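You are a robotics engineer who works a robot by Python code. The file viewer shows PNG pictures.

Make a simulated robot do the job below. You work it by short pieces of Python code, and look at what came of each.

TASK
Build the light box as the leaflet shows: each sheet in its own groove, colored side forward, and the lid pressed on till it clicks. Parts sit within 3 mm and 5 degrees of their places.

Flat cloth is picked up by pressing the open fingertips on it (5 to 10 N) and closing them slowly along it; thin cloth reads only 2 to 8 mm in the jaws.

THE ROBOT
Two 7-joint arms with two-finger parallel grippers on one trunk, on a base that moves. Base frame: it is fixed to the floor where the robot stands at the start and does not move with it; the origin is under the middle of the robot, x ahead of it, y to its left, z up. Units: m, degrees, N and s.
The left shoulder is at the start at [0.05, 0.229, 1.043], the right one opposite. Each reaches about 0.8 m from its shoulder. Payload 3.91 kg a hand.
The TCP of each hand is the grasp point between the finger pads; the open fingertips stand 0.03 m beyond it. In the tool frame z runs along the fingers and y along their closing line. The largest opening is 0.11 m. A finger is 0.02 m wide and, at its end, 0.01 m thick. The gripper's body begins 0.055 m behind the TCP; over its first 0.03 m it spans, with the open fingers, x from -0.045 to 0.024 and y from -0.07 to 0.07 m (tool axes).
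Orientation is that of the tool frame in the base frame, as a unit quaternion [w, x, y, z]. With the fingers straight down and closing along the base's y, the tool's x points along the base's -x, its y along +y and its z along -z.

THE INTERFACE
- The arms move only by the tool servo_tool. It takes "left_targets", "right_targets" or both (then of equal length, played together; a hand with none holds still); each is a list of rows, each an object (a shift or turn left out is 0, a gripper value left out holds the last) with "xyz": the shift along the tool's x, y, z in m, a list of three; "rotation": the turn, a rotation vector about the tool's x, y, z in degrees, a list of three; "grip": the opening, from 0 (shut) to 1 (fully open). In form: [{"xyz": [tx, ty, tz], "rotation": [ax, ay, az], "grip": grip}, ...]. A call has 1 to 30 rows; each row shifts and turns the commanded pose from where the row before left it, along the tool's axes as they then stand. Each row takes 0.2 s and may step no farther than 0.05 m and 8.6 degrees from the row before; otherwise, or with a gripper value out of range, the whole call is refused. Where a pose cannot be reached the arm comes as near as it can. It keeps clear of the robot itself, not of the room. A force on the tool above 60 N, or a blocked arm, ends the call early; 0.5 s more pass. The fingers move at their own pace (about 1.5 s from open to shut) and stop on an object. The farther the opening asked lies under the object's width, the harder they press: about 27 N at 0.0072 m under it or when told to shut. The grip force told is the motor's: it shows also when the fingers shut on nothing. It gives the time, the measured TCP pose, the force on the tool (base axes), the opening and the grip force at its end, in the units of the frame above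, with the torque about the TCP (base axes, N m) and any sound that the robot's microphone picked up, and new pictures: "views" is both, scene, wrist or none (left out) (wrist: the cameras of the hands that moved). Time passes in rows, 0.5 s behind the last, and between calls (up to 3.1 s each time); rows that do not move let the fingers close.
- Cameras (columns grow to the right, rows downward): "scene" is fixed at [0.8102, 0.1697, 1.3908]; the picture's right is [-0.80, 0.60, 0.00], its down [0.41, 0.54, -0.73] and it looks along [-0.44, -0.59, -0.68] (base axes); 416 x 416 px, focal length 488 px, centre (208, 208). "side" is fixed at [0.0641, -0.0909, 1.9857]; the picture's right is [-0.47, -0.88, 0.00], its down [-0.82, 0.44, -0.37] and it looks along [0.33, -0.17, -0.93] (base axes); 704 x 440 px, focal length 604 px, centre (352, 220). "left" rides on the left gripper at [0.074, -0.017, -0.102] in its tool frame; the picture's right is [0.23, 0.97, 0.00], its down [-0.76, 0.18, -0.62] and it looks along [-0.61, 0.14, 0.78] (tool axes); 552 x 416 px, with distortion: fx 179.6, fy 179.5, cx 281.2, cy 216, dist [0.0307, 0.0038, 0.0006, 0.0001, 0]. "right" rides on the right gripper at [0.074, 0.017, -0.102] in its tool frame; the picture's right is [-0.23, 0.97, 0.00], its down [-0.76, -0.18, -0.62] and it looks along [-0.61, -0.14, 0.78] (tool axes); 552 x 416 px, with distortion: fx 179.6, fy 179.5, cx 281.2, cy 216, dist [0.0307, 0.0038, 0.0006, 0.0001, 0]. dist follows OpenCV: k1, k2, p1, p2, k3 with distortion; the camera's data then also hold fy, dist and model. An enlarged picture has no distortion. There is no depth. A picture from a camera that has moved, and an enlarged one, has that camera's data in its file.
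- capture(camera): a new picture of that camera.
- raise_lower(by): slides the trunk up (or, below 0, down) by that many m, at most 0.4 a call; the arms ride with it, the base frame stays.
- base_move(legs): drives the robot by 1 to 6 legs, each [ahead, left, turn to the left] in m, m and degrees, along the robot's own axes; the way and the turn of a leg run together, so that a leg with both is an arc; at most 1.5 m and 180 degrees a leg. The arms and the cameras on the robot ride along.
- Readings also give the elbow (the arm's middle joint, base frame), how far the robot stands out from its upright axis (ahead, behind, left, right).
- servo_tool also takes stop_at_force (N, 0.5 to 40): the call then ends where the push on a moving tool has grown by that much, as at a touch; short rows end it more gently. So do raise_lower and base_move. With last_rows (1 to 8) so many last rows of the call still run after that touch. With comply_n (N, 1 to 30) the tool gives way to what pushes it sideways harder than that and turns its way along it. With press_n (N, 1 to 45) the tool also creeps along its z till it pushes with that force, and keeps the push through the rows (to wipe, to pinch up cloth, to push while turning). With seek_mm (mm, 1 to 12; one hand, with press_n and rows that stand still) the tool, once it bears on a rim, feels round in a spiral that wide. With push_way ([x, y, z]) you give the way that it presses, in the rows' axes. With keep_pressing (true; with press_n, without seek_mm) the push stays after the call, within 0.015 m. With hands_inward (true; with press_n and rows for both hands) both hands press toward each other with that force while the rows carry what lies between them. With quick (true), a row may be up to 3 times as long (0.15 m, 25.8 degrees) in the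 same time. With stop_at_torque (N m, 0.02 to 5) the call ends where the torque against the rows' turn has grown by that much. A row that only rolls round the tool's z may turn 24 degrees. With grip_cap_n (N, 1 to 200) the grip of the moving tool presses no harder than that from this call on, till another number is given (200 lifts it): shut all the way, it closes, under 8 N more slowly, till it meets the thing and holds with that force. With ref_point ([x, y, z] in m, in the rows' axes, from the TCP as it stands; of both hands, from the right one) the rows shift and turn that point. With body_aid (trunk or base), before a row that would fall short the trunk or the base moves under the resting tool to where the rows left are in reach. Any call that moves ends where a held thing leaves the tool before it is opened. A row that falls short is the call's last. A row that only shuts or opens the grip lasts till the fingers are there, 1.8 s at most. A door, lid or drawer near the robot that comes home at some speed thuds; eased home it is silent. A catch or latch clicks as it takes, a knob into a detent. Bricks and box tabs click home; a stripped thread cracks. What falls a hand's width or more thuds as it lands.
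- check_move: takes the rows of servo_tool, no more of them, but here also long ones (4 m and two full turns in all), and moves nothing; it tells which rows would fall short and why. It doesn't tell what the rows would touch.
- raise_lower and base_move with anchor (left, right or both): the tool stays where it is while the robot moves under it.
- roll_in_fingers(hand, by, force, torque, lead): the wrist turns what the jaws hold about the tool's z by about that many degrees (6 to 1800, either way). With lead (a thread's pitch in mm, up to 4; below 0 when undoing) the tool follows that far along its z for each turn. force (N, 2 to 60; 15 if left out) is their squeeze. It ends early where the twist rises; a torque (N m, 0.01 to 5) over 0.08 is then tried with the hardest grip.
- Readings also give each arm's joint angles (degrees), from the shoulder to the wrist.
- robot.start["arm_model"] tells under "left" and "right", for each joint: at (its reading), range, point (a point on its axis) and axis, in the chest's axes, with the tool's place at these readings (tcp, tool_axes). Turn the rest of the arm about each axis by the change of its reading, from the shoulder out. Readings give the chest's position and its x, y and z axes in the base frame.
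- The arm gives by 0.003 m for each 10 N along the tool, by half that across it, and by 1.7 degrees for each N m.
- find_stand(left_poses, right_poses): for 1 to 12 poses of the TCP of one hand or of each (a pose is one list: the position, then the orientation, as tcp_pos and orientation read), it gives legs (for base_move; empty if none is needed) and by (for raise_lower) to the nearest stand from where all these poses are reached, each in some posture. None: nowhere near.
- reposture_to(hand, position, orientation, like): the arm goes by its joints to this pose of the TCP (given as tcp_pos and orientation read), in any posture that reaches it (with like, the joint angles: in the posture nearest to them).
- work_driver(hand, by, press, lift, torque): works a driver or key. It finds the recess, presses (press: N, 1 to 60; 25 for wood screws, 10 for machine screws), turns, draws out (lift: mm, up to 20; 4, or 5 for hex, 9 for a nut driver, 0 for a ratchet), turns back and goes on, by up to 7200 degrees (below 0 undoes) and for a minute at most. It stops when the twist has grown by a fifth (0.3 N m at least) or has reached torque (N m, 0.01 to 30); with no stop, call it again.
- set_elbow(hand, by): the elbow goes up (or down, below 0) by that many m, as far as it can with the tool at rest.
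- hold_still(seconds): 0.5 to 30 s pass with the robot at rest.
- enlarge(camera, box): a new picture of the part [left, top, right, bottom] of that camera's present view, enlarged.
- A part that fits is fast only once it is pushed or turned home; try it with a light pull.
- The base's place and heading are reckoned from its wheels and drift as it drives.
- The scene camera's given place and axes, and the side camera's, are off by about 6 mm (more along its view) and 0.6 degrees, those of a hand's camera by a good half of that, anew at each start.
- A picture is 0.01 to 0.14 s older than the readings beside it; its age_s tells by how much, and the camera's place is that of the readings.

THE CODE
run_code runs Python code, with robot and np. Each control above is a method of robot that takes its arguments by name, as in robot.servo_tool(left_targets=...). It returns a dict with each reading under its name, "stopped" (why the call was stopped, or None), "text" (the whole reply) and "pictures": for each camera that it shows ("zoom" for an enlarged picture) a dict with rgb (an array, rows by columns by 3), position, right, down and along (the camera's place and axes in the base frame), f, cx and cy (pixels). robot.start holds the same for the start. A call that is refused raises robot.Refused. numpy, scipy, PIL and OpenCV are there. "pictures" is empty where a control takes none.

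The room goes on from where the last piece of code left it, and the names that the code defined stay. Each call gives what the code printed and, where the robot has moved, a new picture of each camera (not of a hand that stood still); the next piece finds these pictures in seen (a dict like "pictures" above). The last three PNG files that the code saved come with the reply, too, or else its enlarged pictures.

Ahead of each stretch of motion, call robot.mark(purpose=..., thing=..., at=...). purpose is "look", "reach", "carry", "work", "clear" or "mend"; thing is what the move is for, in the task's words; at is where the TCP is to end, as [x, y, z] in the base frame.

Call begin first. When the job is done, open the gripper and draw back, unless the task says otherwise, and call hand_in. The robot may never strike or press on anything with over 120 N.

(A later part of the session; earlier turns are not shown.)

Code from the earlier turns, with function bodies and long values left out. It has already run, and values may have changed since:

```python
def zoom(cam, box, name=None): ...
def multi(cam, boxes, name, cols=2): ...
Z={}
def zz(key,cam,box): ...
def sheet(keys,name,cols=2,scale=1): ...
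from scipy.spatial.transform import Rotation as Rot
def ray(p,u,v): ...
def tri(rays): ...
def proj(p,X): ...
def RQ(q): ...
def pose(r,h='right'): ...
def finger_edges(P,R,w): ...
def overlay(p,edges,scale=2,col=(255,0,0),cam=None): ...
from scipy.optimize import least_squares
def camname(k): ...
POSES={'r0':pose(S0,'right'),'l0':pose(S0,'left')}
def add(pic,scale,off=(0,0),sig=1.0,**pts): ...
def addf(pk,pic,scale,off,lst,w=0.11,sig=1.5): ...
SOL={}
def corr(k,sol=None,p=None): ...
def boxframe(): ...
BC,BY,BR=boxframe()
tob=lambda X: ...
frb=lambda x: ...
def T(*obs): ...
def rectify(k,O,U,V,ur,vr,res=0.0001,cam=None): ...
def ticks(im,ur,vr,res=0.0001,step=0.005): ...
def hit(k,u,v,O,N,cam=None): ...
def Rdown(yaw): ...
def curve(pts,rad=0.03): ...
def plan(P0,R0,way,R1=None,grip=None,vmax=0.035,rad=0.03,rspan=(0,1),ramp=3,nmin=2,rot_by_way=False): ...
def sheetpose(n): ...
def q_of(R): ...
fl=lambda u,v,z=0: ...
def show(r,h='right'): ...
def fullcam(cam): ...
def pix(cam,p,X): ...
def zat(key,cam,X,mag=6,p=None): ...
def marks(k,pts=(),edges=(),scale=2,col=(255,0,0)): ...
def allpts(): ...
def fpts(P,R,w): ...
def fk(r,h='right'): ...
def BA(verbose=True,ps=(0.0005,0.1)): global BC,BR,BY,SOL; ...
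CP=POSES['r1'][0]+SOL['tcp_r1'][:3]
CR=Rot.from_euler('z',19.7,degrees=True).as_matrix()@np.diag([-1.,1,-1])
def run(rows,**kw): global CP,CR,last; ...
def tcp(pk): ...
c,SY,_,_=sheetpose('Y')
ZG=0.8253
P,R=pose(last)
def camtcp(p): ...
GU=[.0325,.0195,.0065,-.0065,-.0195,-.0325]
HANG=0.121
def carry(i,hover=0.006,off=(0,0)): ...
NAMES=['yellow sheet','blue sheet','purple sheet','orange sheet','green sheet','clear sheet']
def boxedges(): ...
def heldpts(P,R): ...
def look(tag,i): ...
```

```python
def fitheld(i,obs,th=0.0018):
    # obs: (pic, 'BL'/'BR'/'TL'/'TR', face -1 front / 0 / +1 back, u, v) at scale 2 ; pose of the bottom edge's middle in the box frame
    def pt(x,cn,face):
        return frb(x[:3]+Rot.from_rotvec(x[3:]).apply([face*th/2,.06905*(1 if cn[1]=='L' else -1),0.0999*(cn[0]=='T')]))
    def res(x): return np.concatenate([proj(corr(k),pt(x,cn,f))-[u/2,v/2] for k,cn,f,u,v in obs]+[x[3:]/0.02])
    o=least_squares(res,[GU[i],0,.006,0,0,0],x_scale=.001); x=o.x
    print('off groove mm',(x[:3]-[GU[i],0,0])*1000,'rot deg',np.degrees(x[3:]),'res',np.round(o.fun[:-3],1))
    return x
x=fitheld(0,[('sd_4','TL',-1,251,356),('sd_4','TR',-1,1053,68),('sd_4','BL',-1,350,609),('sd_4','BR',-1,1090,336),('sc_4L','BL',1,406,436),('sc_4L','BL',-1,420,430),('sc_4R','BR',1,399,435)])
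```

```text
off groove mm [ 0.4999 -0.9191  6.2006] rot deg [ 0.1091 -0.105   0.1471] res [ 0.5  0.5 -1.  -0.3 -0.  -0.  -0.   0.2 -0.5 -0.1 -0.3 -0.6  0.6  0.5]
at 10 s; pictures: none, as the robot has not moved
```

```python
def insert(i,x,zend,force=3.0):
    d=BR@np.array([GU[i]-x[0],-x[1],0]); dz=zend-x[2]
    yaw=-x[5] if abs(x[5])>np.radians(0.15) else 0
    rows=[{'xyz':(CR.T@(d*.7+[0,0,-.001])).tolist(),'rotation':np.degrees(CR.T@[0,0,yaw]).tolist()},{'xyz':(CR.T@(d*.3+[0,0,-.002])).tolist()},{'xyz':(CR.T@[0,0,-.003]).tolist()}]
    rest=dz+.006; n=int(np.ceil(-rest/.005))
    rows+=[{'xyz':(CR.T@[0,0,rest/n]).tolist()}]*n
    return run(rows,stop_at_force=force)
insert(0,x,-0.0895)
P,R=pose(last)
zat('sc_5','scene',frb([GU[0],.03,0]),3.5); zat('sd_5','side',frb([0,0,-.03]))
sheet([marks('sc_5',heldpts(P,R)),marks('sd_5',heldpts(P,R))],'a.png',cols=1)
```

```text
t 11.1 stop stopped in row 5 (right hand): the force on the tool changed by as much as was asked; the commanded pose now lies on the row's line, as far along as the tool got P [ 0.6109 -0.2054  0.9442] rot vs box [ 0.09 -0.08  0.25] F [0.2, 0.5, 0.4] T [0.04, 0.02, 0.02] w 0.0009 26.8
  J [-49.9, 142.0, 39.3, 79.2, 125.4, -75.9, -41.9] elbow [0.3812, -0.391, 1.1955] chest [0.0061, -0.0921, 1.043] [0.0052, -0.0911, 19.7] {"right joints allow a turn about the tool's z of": [210.0, -130.0], 'stopped in row 5 (right hand)': "the force on the tool changed by as much as was asked; the commanded pose now lies on the row's line, as far along as the tool got"}
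  meas-cmd mm [-1.5938  0.6643 91.2492] deg [ 0.0768 -0.085   0.2516]
at 11 s; pictures: scene, right, side, a.png
```

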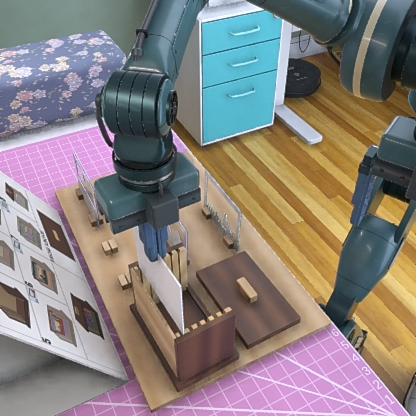

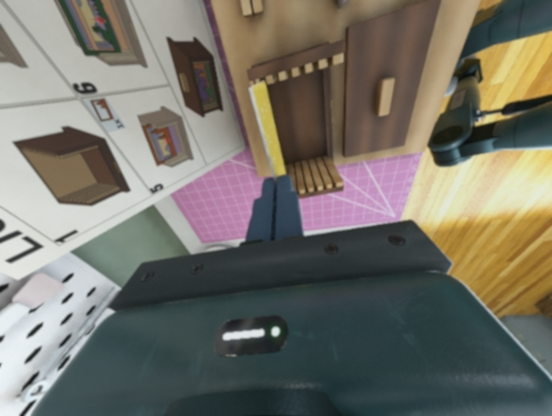

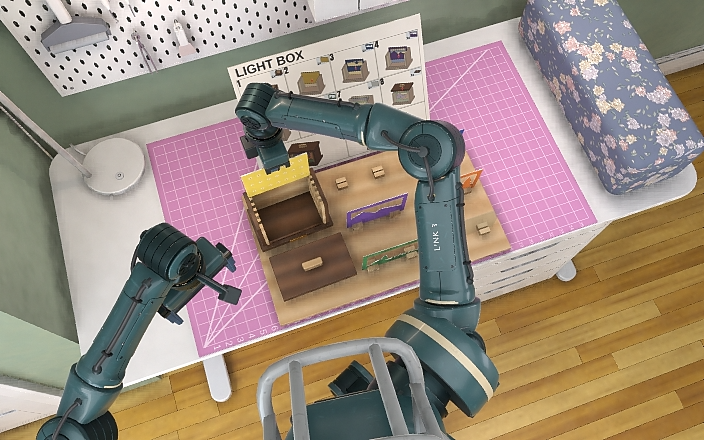

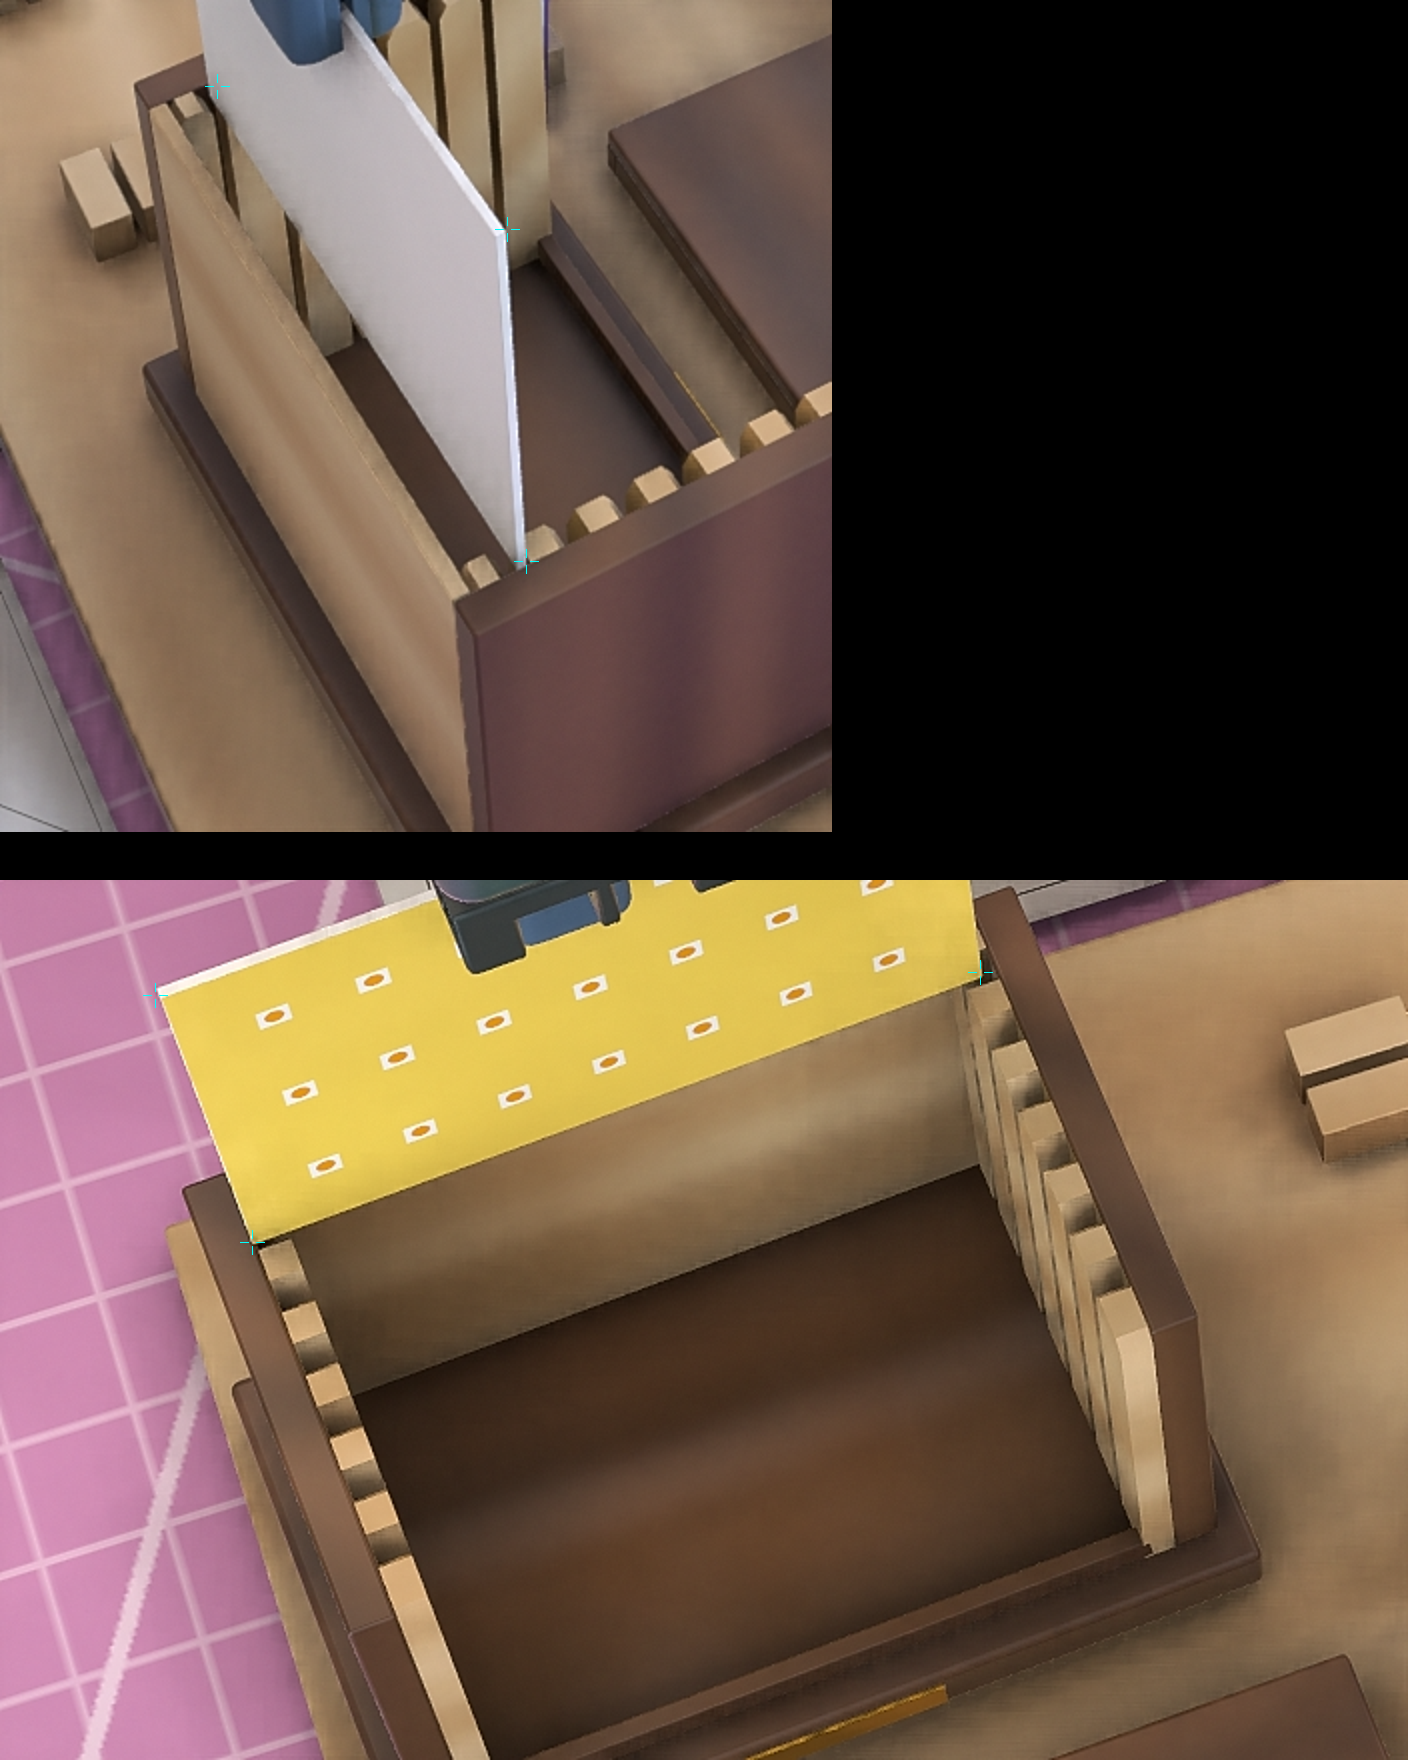

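```python
print(last['text'])
look('5',0)
```

```text
time_s: 11.1
left_tcp_pos: [0.4104, 0.0085, 1.0233]
left_orientation: [0.0, -0.171, 0.985, 0.001]
left_wrist_force: [0.4, 0.3, -0.9]
left_ft_torque: [0.02, 0.02, 0.0]
left_gripper_width: 0.11
left_gripper_force: 0.0
left_joint angles: [96.1, 2.3, -65.6, 82.5, 93.2, -115.2, 82.2]
left_elbow: [0.2707, 0.2397, 1.0848]
right_tcp_pos: [0.6109, -0.2054, 0.9442]
right_orientation: [0.001, -0.672, 0.741, 0.0]
right_wrist_force: [0.2, 0.5, 0.4]
right_ft_torque: [0.04, 0.02, 0.02]
right_gripper_width: 0.0009
right_gripper_force: 26.8
right_joint angles: [-49.9, 142.0, 39.3, 79.2, 125.4, -75.9, -41.9]
right_elbow: [0.3812, -0.391, 1.1955]
right joints allow a turn about the tool's z of: [210.0, -130.0]
trunk travel left (down, up): [-0.264, 0.239]
robot x, y, heading: [0.0052, -0.0911, 19.7]
stands out: [0.592, 0.295, 0.295, 0.483]
chest position: [0.0061, -0.0921, 1.043]
chest axes: [[0.941, 0.3385, 0.0], [-0.3385, 0.941, 0.0], [0.0, 0.0, 1.0]]
stopped in row 5 (right hand): the force on the tool changed by as much as was asked; the commanded pose now lies on the row's line, as far along as the tool got
fk [ 0.6111 -0.205   0.9428] cam [ 0.6125 -0.2049  0.9428] cmd [ 0.6109 -0.2054  0.9442]
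at 11 s; pictures: a.png, b.png, c.png
```

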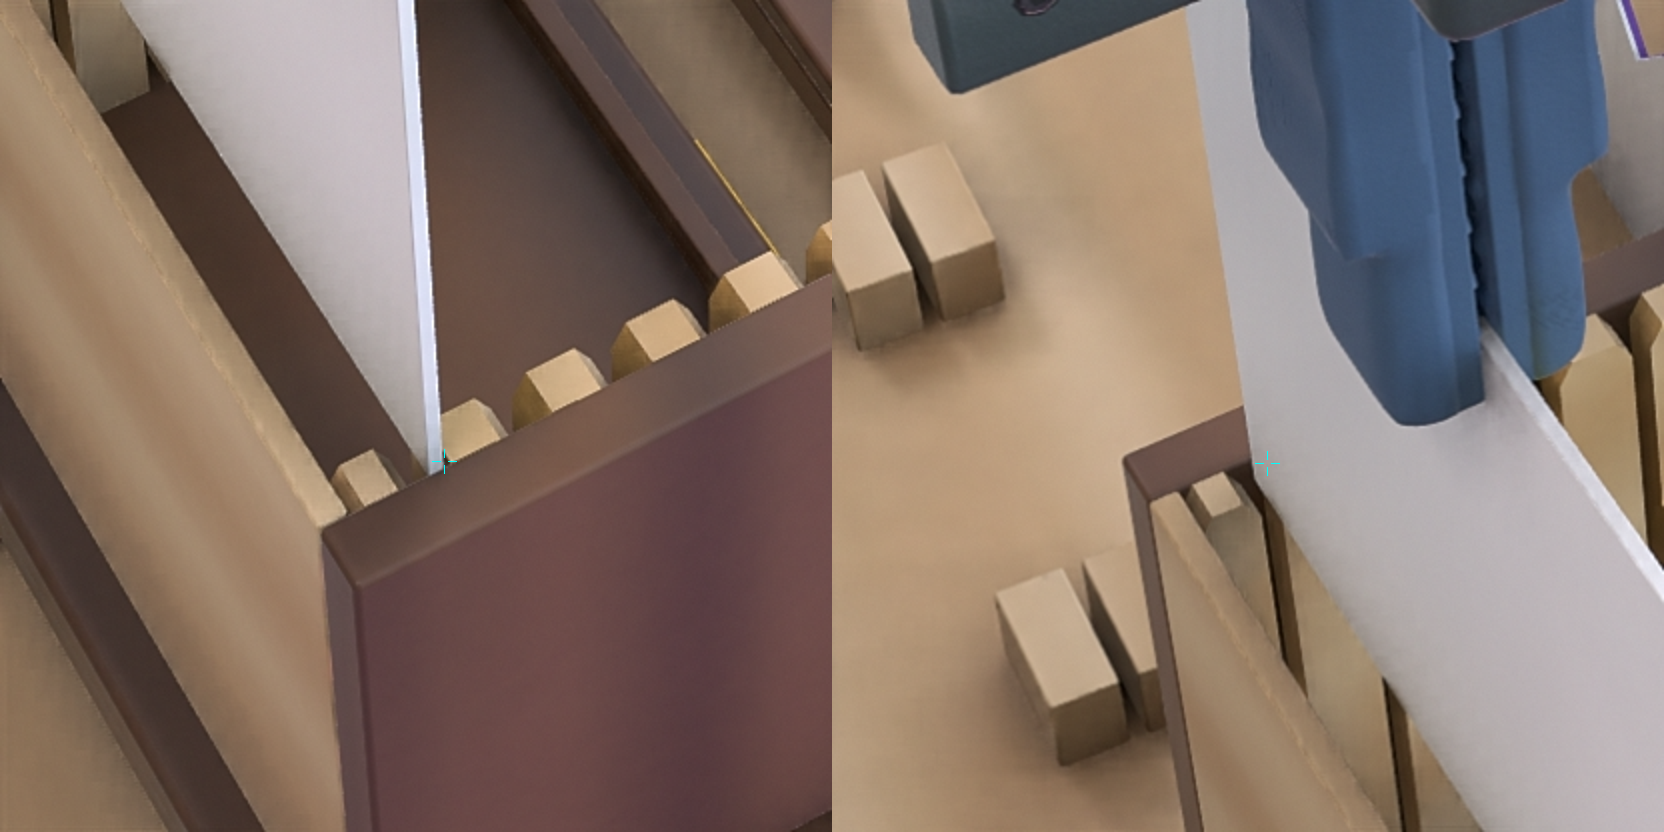

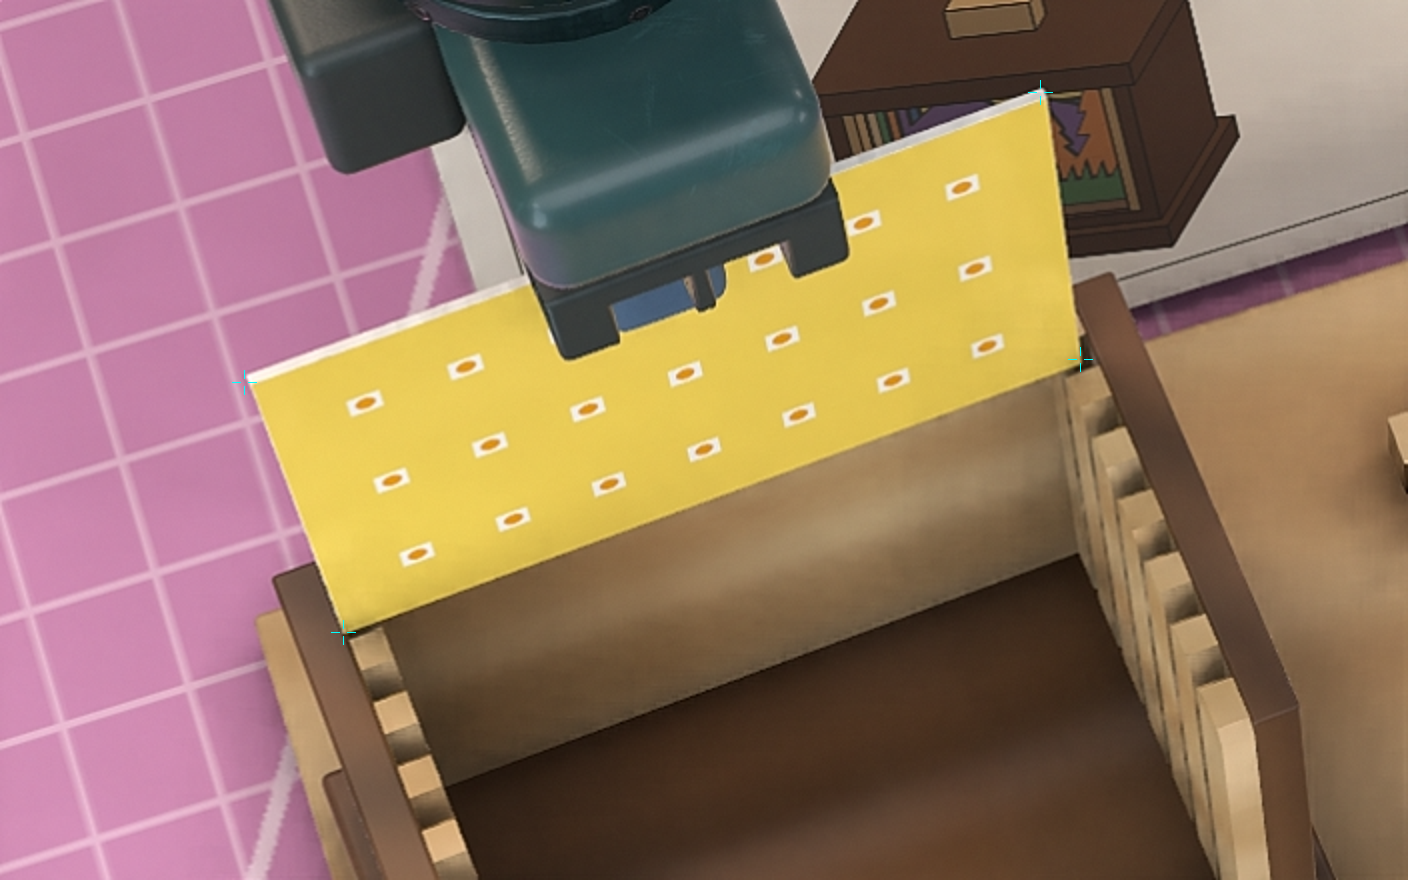

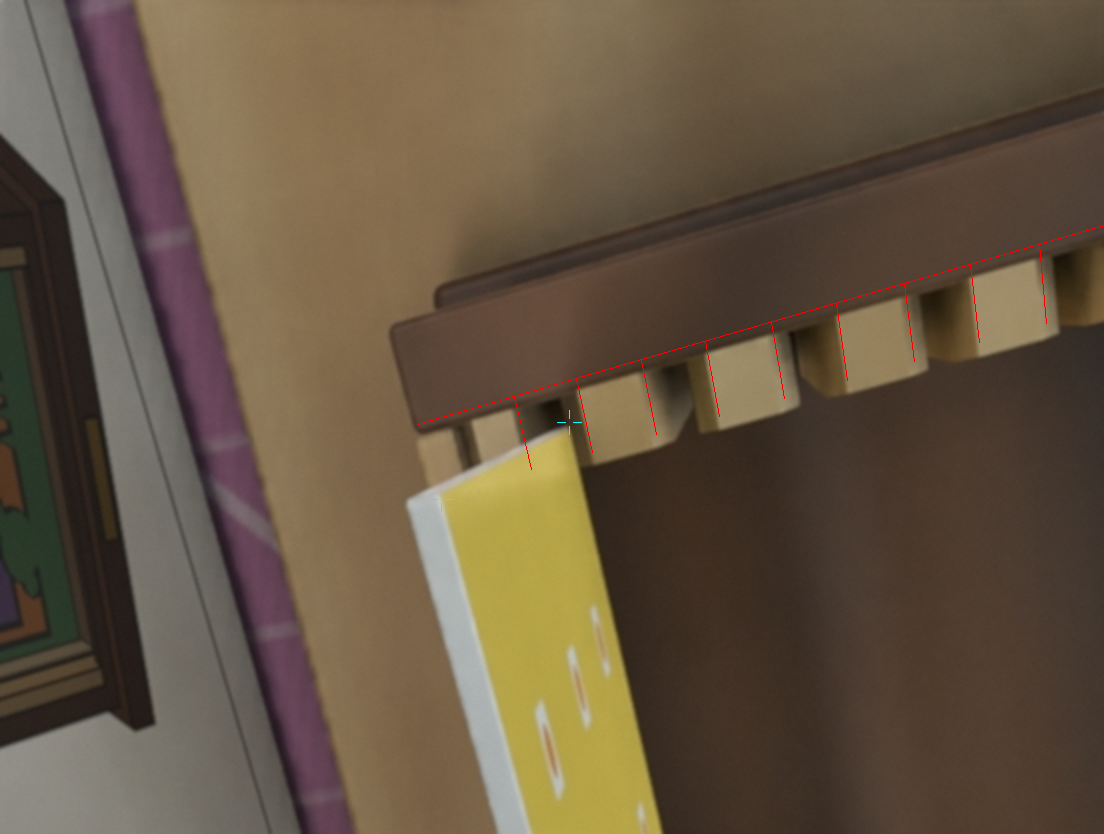

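```python
x=fitheld(0,[('sd_5','TL',-1,247,384),('sd_5','TR',-1,1046,97),('sd_5','BL',-1,344,634),('sd_5','BR',-1,1081,363),('sc_5L','BL',1,428,476),('sc_5L','BL',-1,443,469),('sc_5R','BR',1,422,471)])
```

```text
off groove mm [-0.9279  1.4875  0.6134] rot deg [ 0.1217 -0.2102  0.0638] res [-0.1  0.5 -1.2 -0.   0.2 -0.4  0.7 -0.5 -0.1 -0.6 -0.6 -0.6  1.   1.2]
at 11 s; pictures: none, as the robot has not moved
```

```python
def brow(u,v,z,**k): return dict(xyz=(CR.T@BR@np.array([u,v,z])).tolist(),**k)
def down(dz,step=.005):
    n=int(np.ceil(dz/step)); return [brow(0,0,-dz/n)]*n
CR=Rdown(BY)
run([brow(.0008,-.0014,0),brow(0,0,-.001),brow(0,0,-.002),brow(0,0,-.003)]+down(0.0895-0.006+0.0003),stop_at_force=4)
print('fk',tob(fk(last)[0]),tob(pose(last)[0]))
P,R=pose(last)
zat('sc_6','scene',frb([GU[0],.0,0]),3.5); zat('sd_6','side',frb([0,0,-.02]))
sheet([marks('sc_6',heldpts(P,R)),marks('sd_6',heldpts(P,R))],'a.png',cols=1)
```

```text
t 15.7 stop None P [ 0.6128 -0.2063  0.8538] rot vs box [-0.08 -0.09  0.25] F [-0.1, -0.6, 0.7] T [0.01, -0.02, 0.03] w 0.0009 27.3
  J [-58.8, 141.4, 37.4, 81.5, 121.3, -65.2, -40.1] elbow [0.4033, -0.3899, 1.1614] chest [0.0062, -0.0921, 1.0431] [0.0052, -0.0911, 19.7] {"right joints allow a turn about the tool's z of": [210.0, -130.0]}
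  meas-cmd mm [ 1.2467  0.5742 -0.6   ] deg [-0.085  -0.0768  0.2516]
fk [ 0.0317 -0.0002  0.0312] [0.0323 0.0007 0.0321]
at 16 s; pictures: scene, right, side, a.png
```

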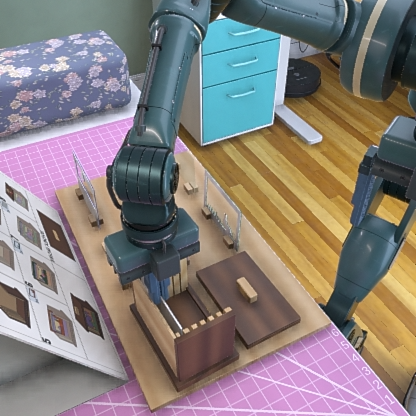

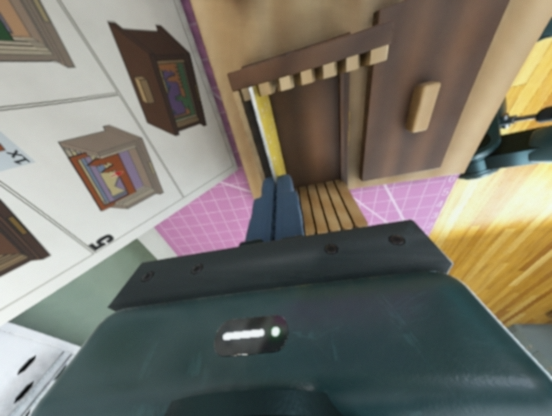

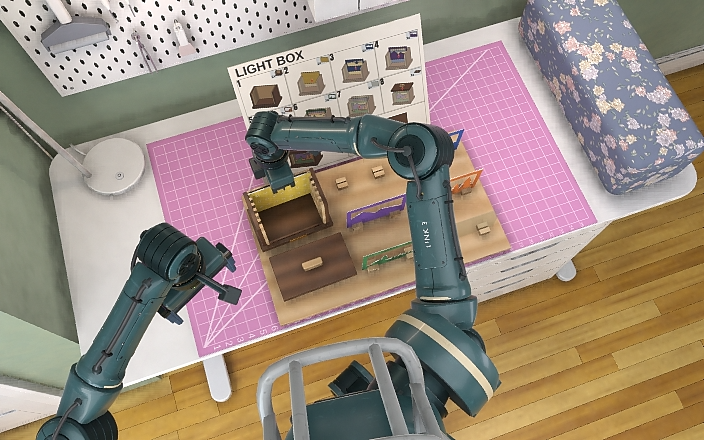

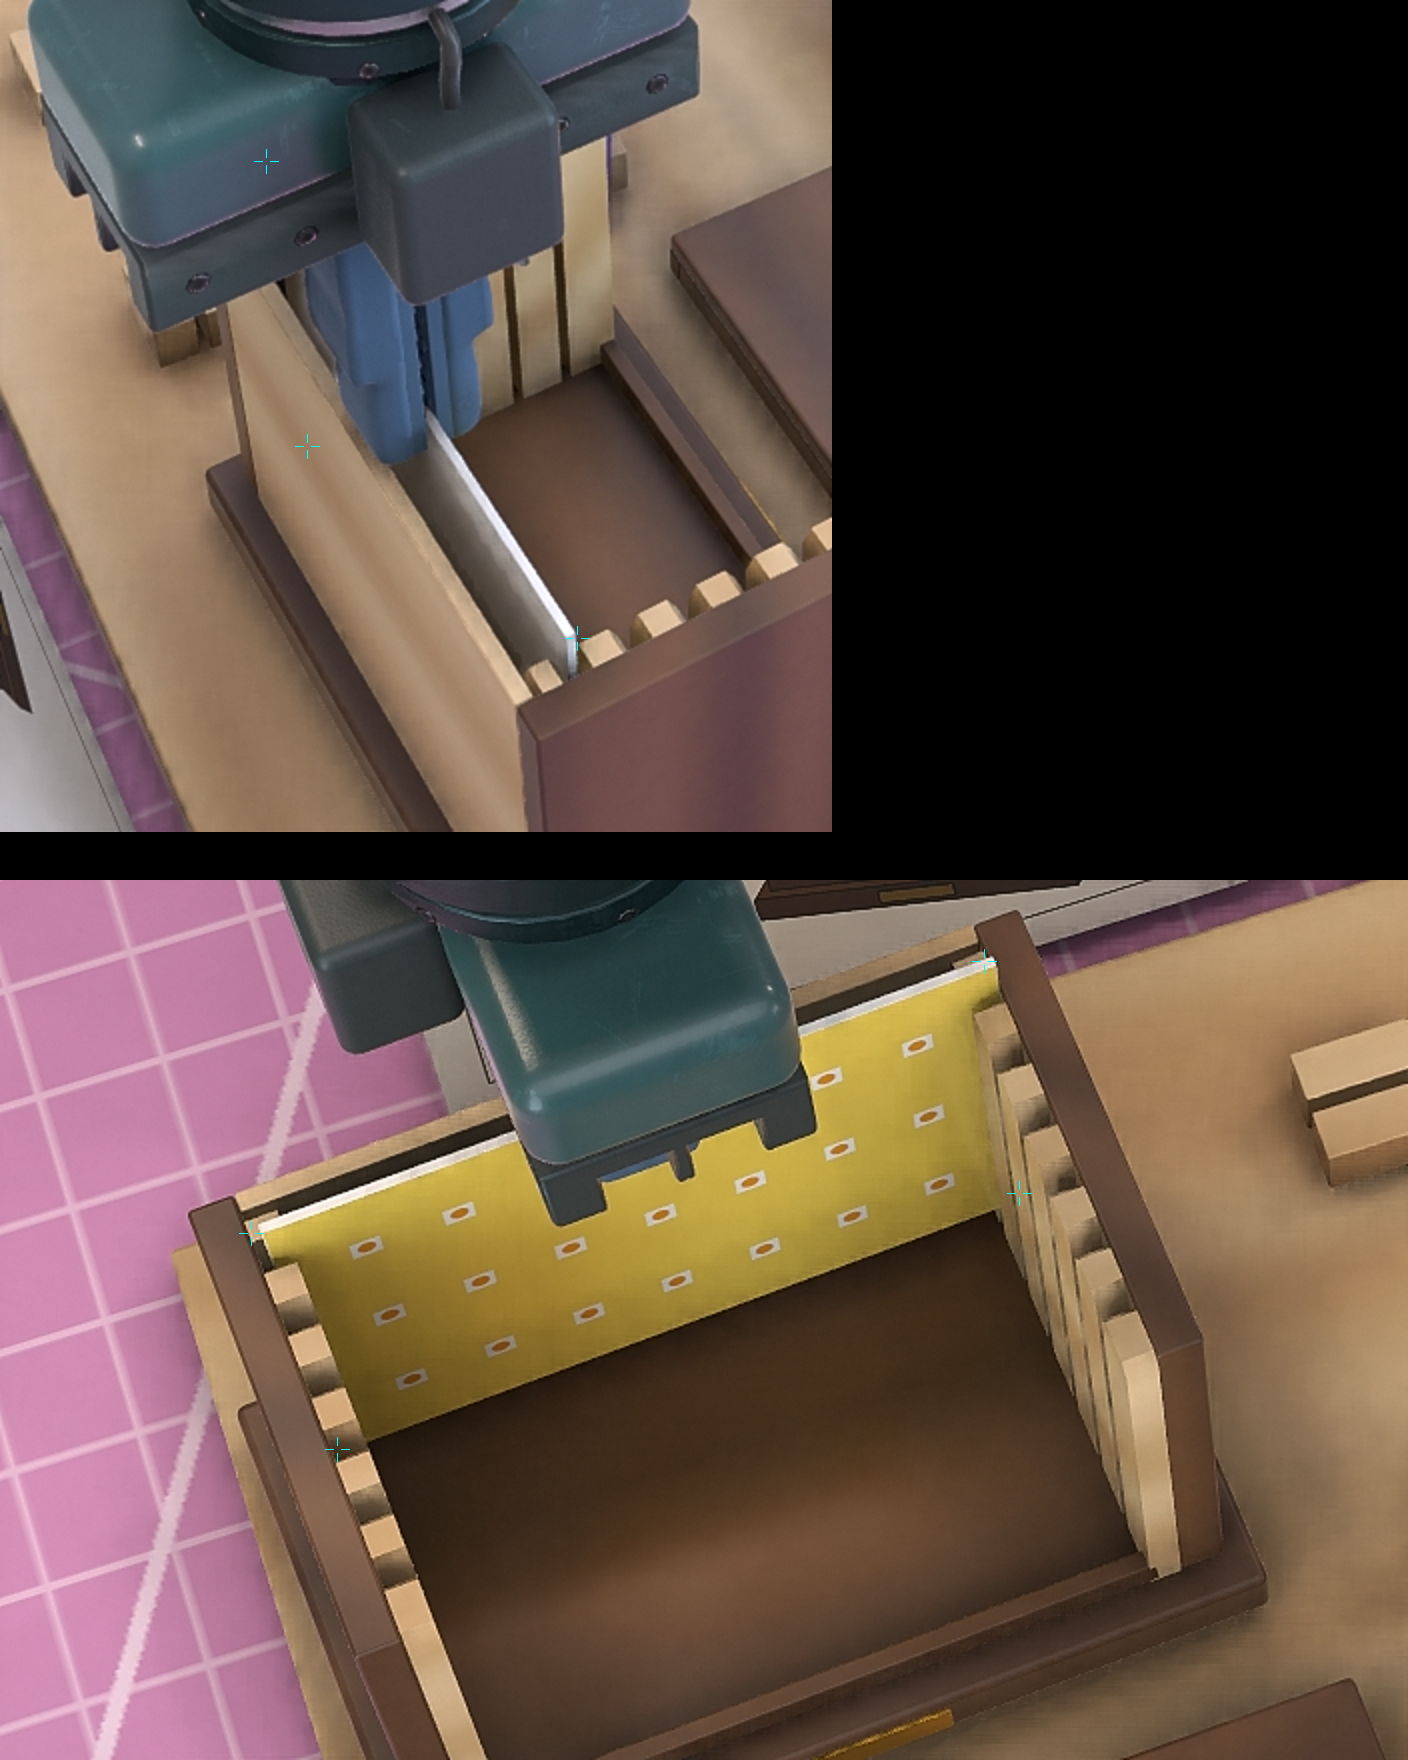

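```python
CP=np.array([0.6128,-0.2071,0.8535])
def release(i):
    robot.mark(purpose='clear',thing=NAMES[i],at=list(CP))
    run([{'grip':0.08}]); print([l for l in last['text'].split('\n') if 'sound' in l or 'heard' in l])
    zat('sd_7','side',frb([0,0,-.02])); zat('sc_7','scene',frb([GU[i],.05,0]),5)
    pts=[frb([GU[i],s*.069,-.002]) for s in(1,-1)]+[SOL[n] for n in('LFO','RFO','LBO')]
    sheet([marks('sd_7',pts),marks('sc_7',pts)],'a.png',cols=1)
release(0)
```

```text
t 16.3 stop None P [ 0.6128 -0.2063  0.8535] rot vs box [-0.08 -0.09  0.25] F [-0.5, -0.3, 0.3] T [-0.01, 0.02, 0.01] w 0.0078 0.1
  J [-58.8, 141.4, 37.4, 81.5, 121.3, -65.1, -40.1] elbow [0.402, -0.3897, 1.158] chest [0.0062, -0.0921, 1.0431] [0.0052, -0.0911, 19.7] {'left_mean force': [0.11, -0.36, 0.1], 'right_mean force': [0.25, -0.01, -0.26], "right joints allow a turn about the tool's z of": [210.0, -130.0]}
  meas-cmd mm [0.  0.8 0. ] deg [-0.085  -0.0768  0.2516]
[]
at 16 s; pictures: scene, right, side, a.png
```

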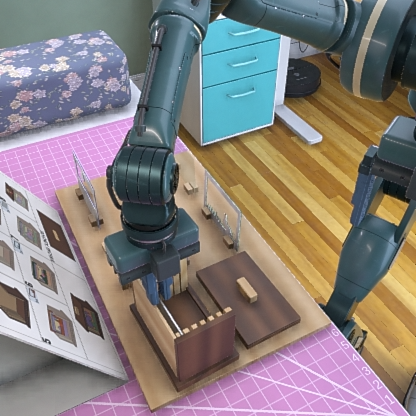

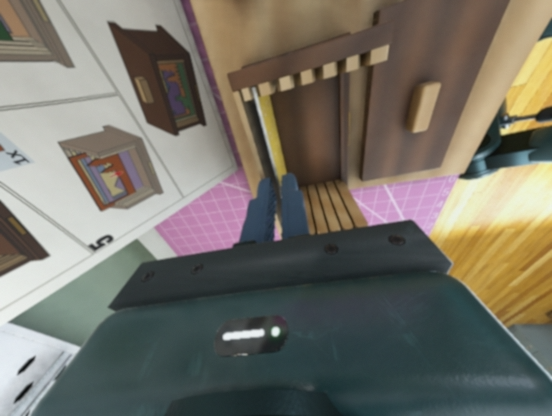

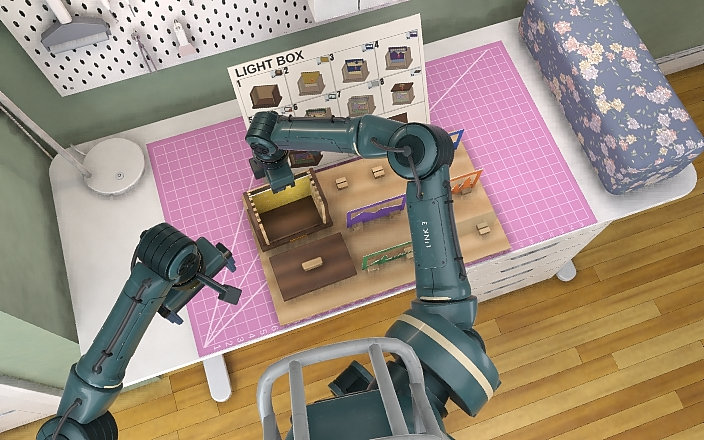

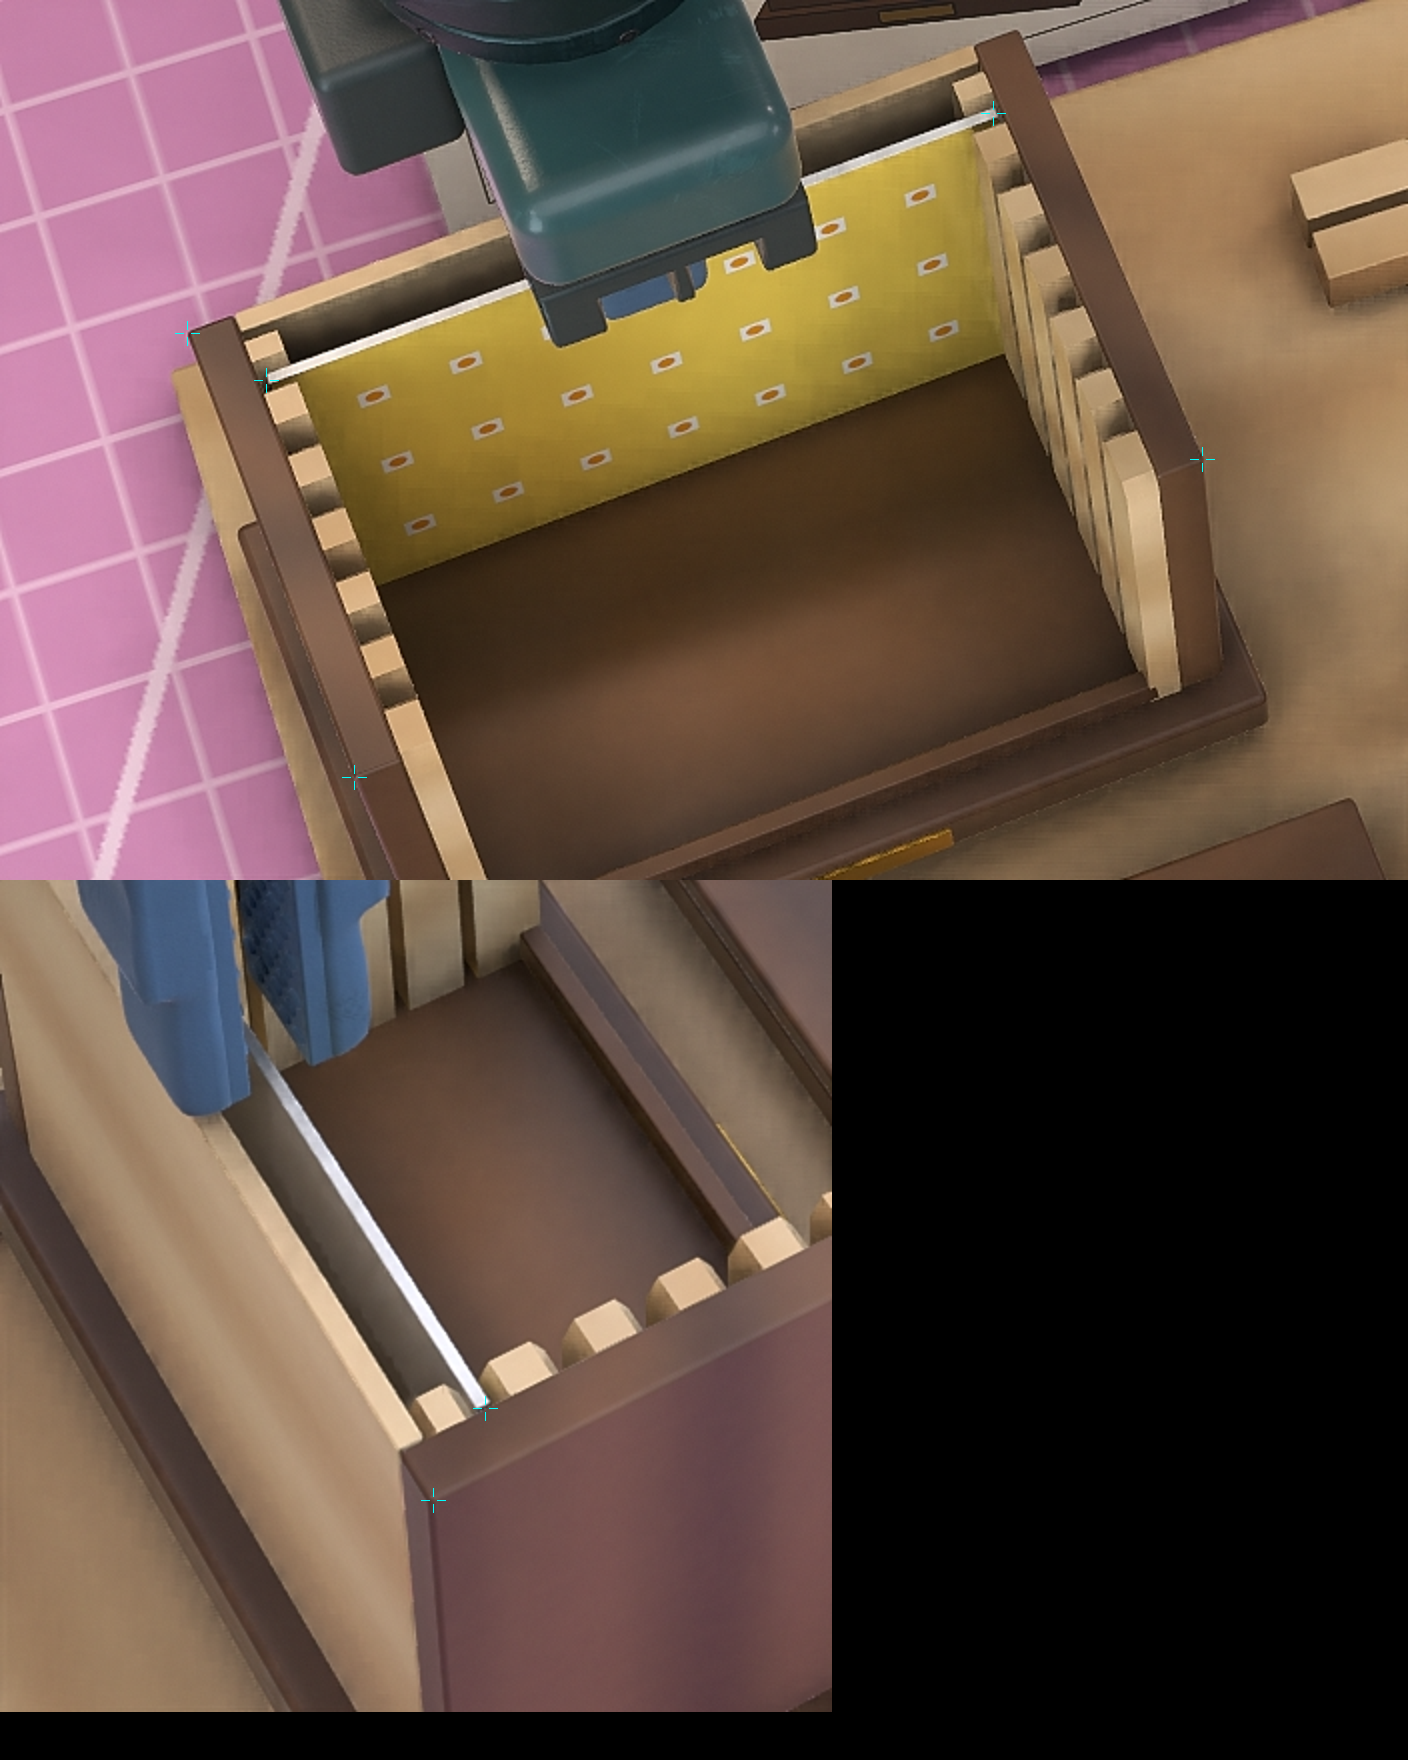

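```python
LET='YBPOGC'
def reach(i):
    c,sy,_,_=sheetpose(LET[i]); zt=0.885
    rows=plan(CP,CR,[[CP[0],CP[1],zt],[c[0],c[1],zt],[c[0],c[1],ZG]],Rdown(sy),grip=0.24,vmax=0.036,rad=[(0.022,0.04),(0.06,0.03)],rspan=(0.1,0.8),ramp=4)
    ck=robot.check_move(right_targets=rows)['text']; print(len(rows),ck)
    assert 'every row' in ck
    robot.mark(purpose='reach',thing=NAMES[i],at=[c[0],c[1],ZG])
    run(rows)
    P,R=pose(last); e=((P+fk(last)[0])/2-CP); print('err',e*1000)
    assert not last['stopped'] and np.abs(e).max()<0.0025
    run([{'grip':0.0}])
    P,R=pose(last); print('fk-cmd',(fk(last)[0]-CP)*1000)
    zat('sc_g','scene',P+R@[0,0,.045]); zat('rg_a','right',P+R@[0.03,0,.03],2.5)
    sheet([marks('sc_g',fpts(P,R,0.001)),marks('rg_a',scale=1.5)],'a.png')
reach(1)
```

```text
16 every row is in reach
t 20.0 stop None P [ 0.5662 -0.5655  0.824 ] rot vs box [-0.08 -0.09 -3.08] F [0.4, -0.4, 0.8] T [-0.01, -0.02, -0.04] w 0.0269 0.1
  J [-30.6, 96.8, 16.8, 72.7, 99.8, -78.4, -76.7] elbow [0.2708, -0.5674, 1.071] chest [0.0062, -0.0921, 1.0431] [0.0052, -0.0911, 19.7] {"right joints allow a turn about the tool's z of": [250.0, -90.0]}
  meas-cmd mm [ 0.7634 -1.0028 -1.3   ] deg [-0.0873 -0.0743  0.2947]
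err [ 0.7982 -0.7596 -1.5405]
t 20.7 stop None P [ 0.5663 -0.5649  0.8249] rot vs box [-0.08 -0.09 -3.08] F [0.1, -0.4, 0.4] T [-0.02, 0.0, 0.03] w 0.0014 27.0
  J [-30.3, 96.6, 16.8, 72.9, 99.5, -78.6, -76.5] elbow [0.2681, -0.5688, 1.0707] chest [0.0062, -0.0921, 1.0431] [0.0052, -0.0911, 19.7] {'left_mean force': [0.14, -0.1, 0.02], 'right_mean force': [-0.11, -0.1, -0.15], "right joints allow a turn about the tool's z of": [250.0, -90.0]}
  meas-cmd mm [ 0.8634 -0.4028 -0.4   ] deg [-0.0873 -0.0743  0.2947]
fk-cmd [ 0.453  -0.1458 -1.529 ]
at 21 s; pictures: scene, right, side, a.png
```

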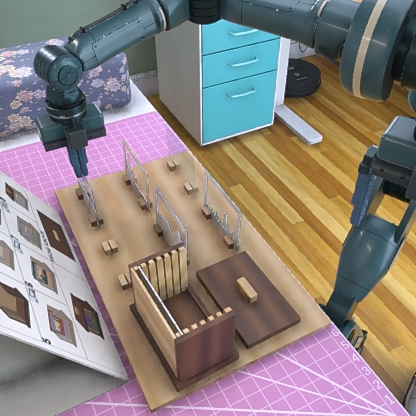

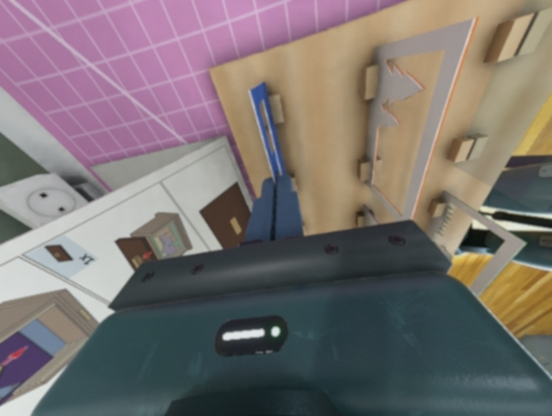

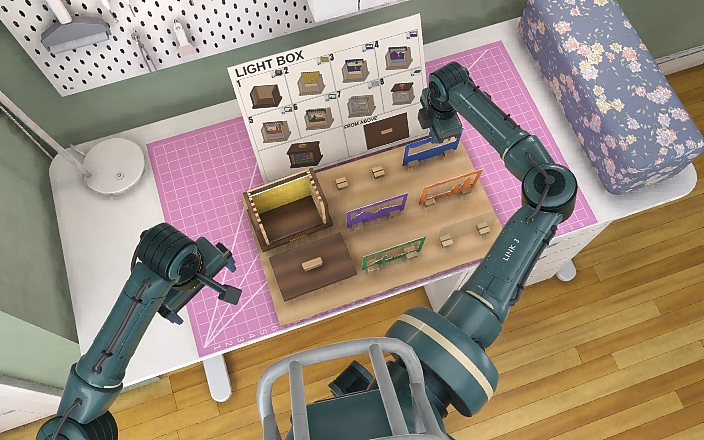

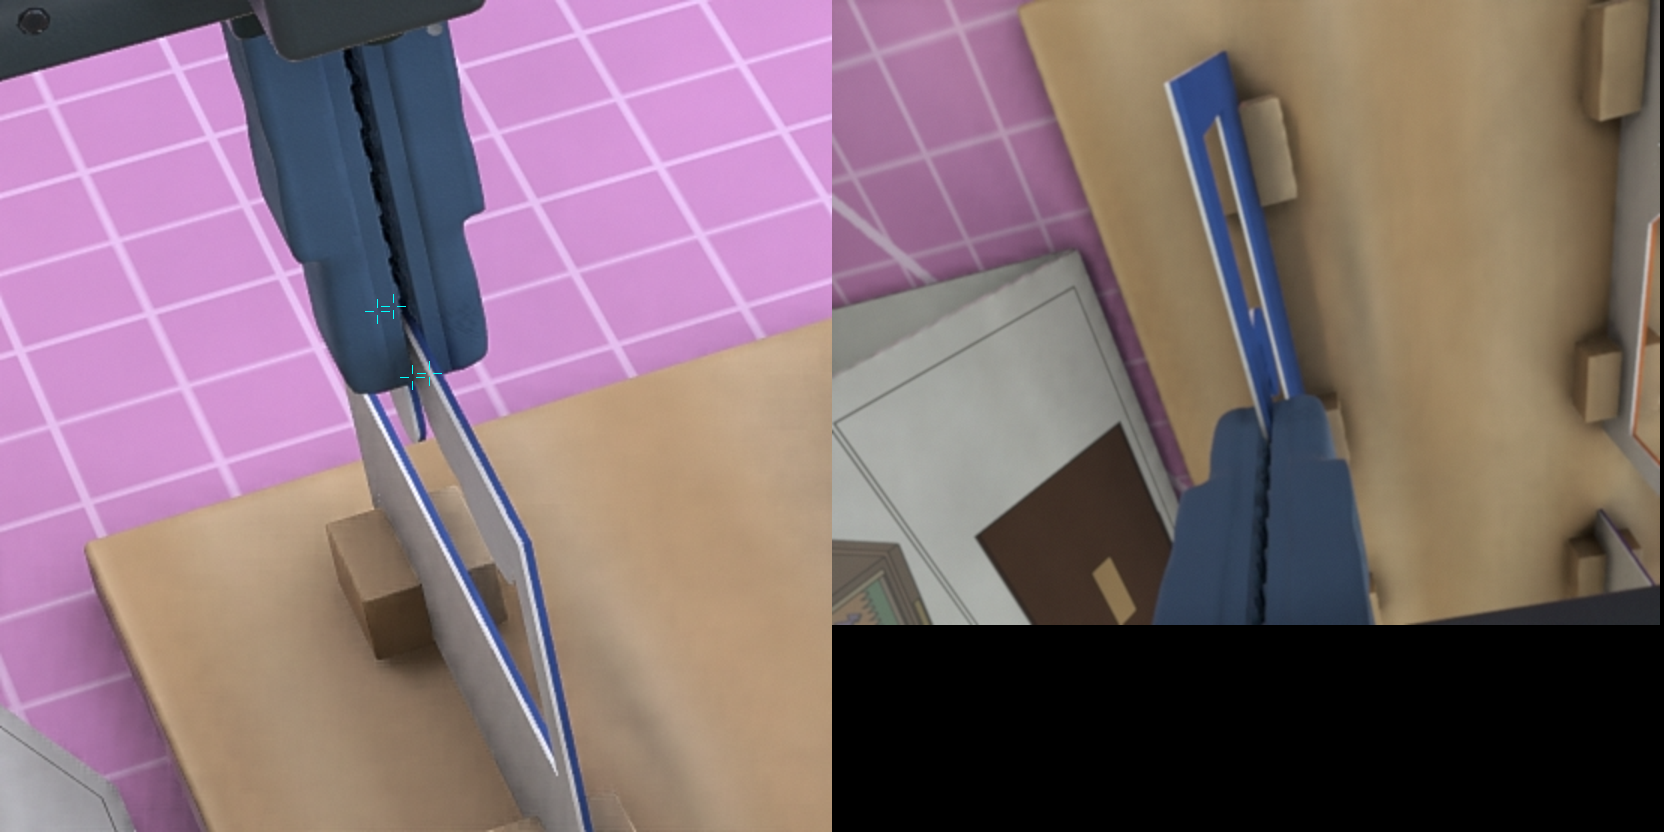

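```python
def carry(i,hover=0.004,off=(0,0),r0=(0.04,0.04)):
    g=frb([GU[i]+off[0],off[1],HANG+hover+0.005]); zt=BC[2]+HANG+0.034; R1=Rdown(BY-np.radians(0.1))
    rows=plan(CP,CR,[[CP[0],CP[1],zt],[g[0],g[1],zt],g],R1,vmax=0.034,rad=[r0,(0.05,0.017)],rspan=(0.35,0.85),ramp=4)+[{'xyz':[0,0,.003]},{'xyz':[0,0,.002]}]
    ck=robot.check_move(right_targets=rows)['text']; print(len(rows),ck); assert 'every row' in ck
    robot.mark(purpose='carry',thing=NAMES[i],at=list(frb([GU[i],0,0.030])))
    return run(rows)
def look(tag,i):
    P,R=pose(last); hp=heldpts(P,R)
    zat('sc_%sL'%tag,'scene',frb([GU[i],.069,0.01])); zat('sc_%sR'%tag,'scene',frb([GU[i],-.069,0.01]))
    zat('sd_%s'%tag,'side',frb([GU[i],0,0.02])); zat('r%s_a'%tag,'right',frb([GU[i],-.069,0]),5)
    print('tcp',tob(P)*1000,'fk',tob(fk(last)[0])*1000,'cam',tob(camtcp(Z['r%s_a'%tag])[0])*1000,'cmd',tob(CP)*1000)
    sheet([marks(k) for k in ['sc_%sL'%tag,'sc_%sR'%tag]],'a.png')
    sheet([marks('sd_%s'%tag)],'b.png',cols=1)
    sheet([marks('r%s_a'%tag)],'c.png',cols=1)
carry(1,r0=(0.11,0.12)); look('8',1)
```

```text
21 every row is in reach
t 25.2 stop None P [ 0.6014 -0.2062  0.946 ] rot vs box [-0.01  0.16 -0.16] F [0.2, -0.4, 0.1] T [0.0, 0.01, -0.01] w 0.0014 27.0
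  J [-48.3, 141.2, 38.9, 81.9, 125.1, -76.1, -40.0] elbow [0.377, -0.3963, 1.1974] chest [0.0062, -0.0921, 1.0431] [0.0052, -0.0911, 19.7] {"right joints allow a turn about the tool's z of": [210.0, -140.0]}
  meas-cmd mm [ 1.435  -0.4939 -0.6514] deg [ 0.0084  0.1619 -0.0571]
tcp [ 20.9778  -0.3452 124.3486] fk [ 20.5136  -0.4324 123.9513] cam [ 22.8559   0.7599 124.5598] cmd [ 19.5   0.  125. ]
at 25 s; pictures: scene, right, side, a.png, b.png, c.png
```

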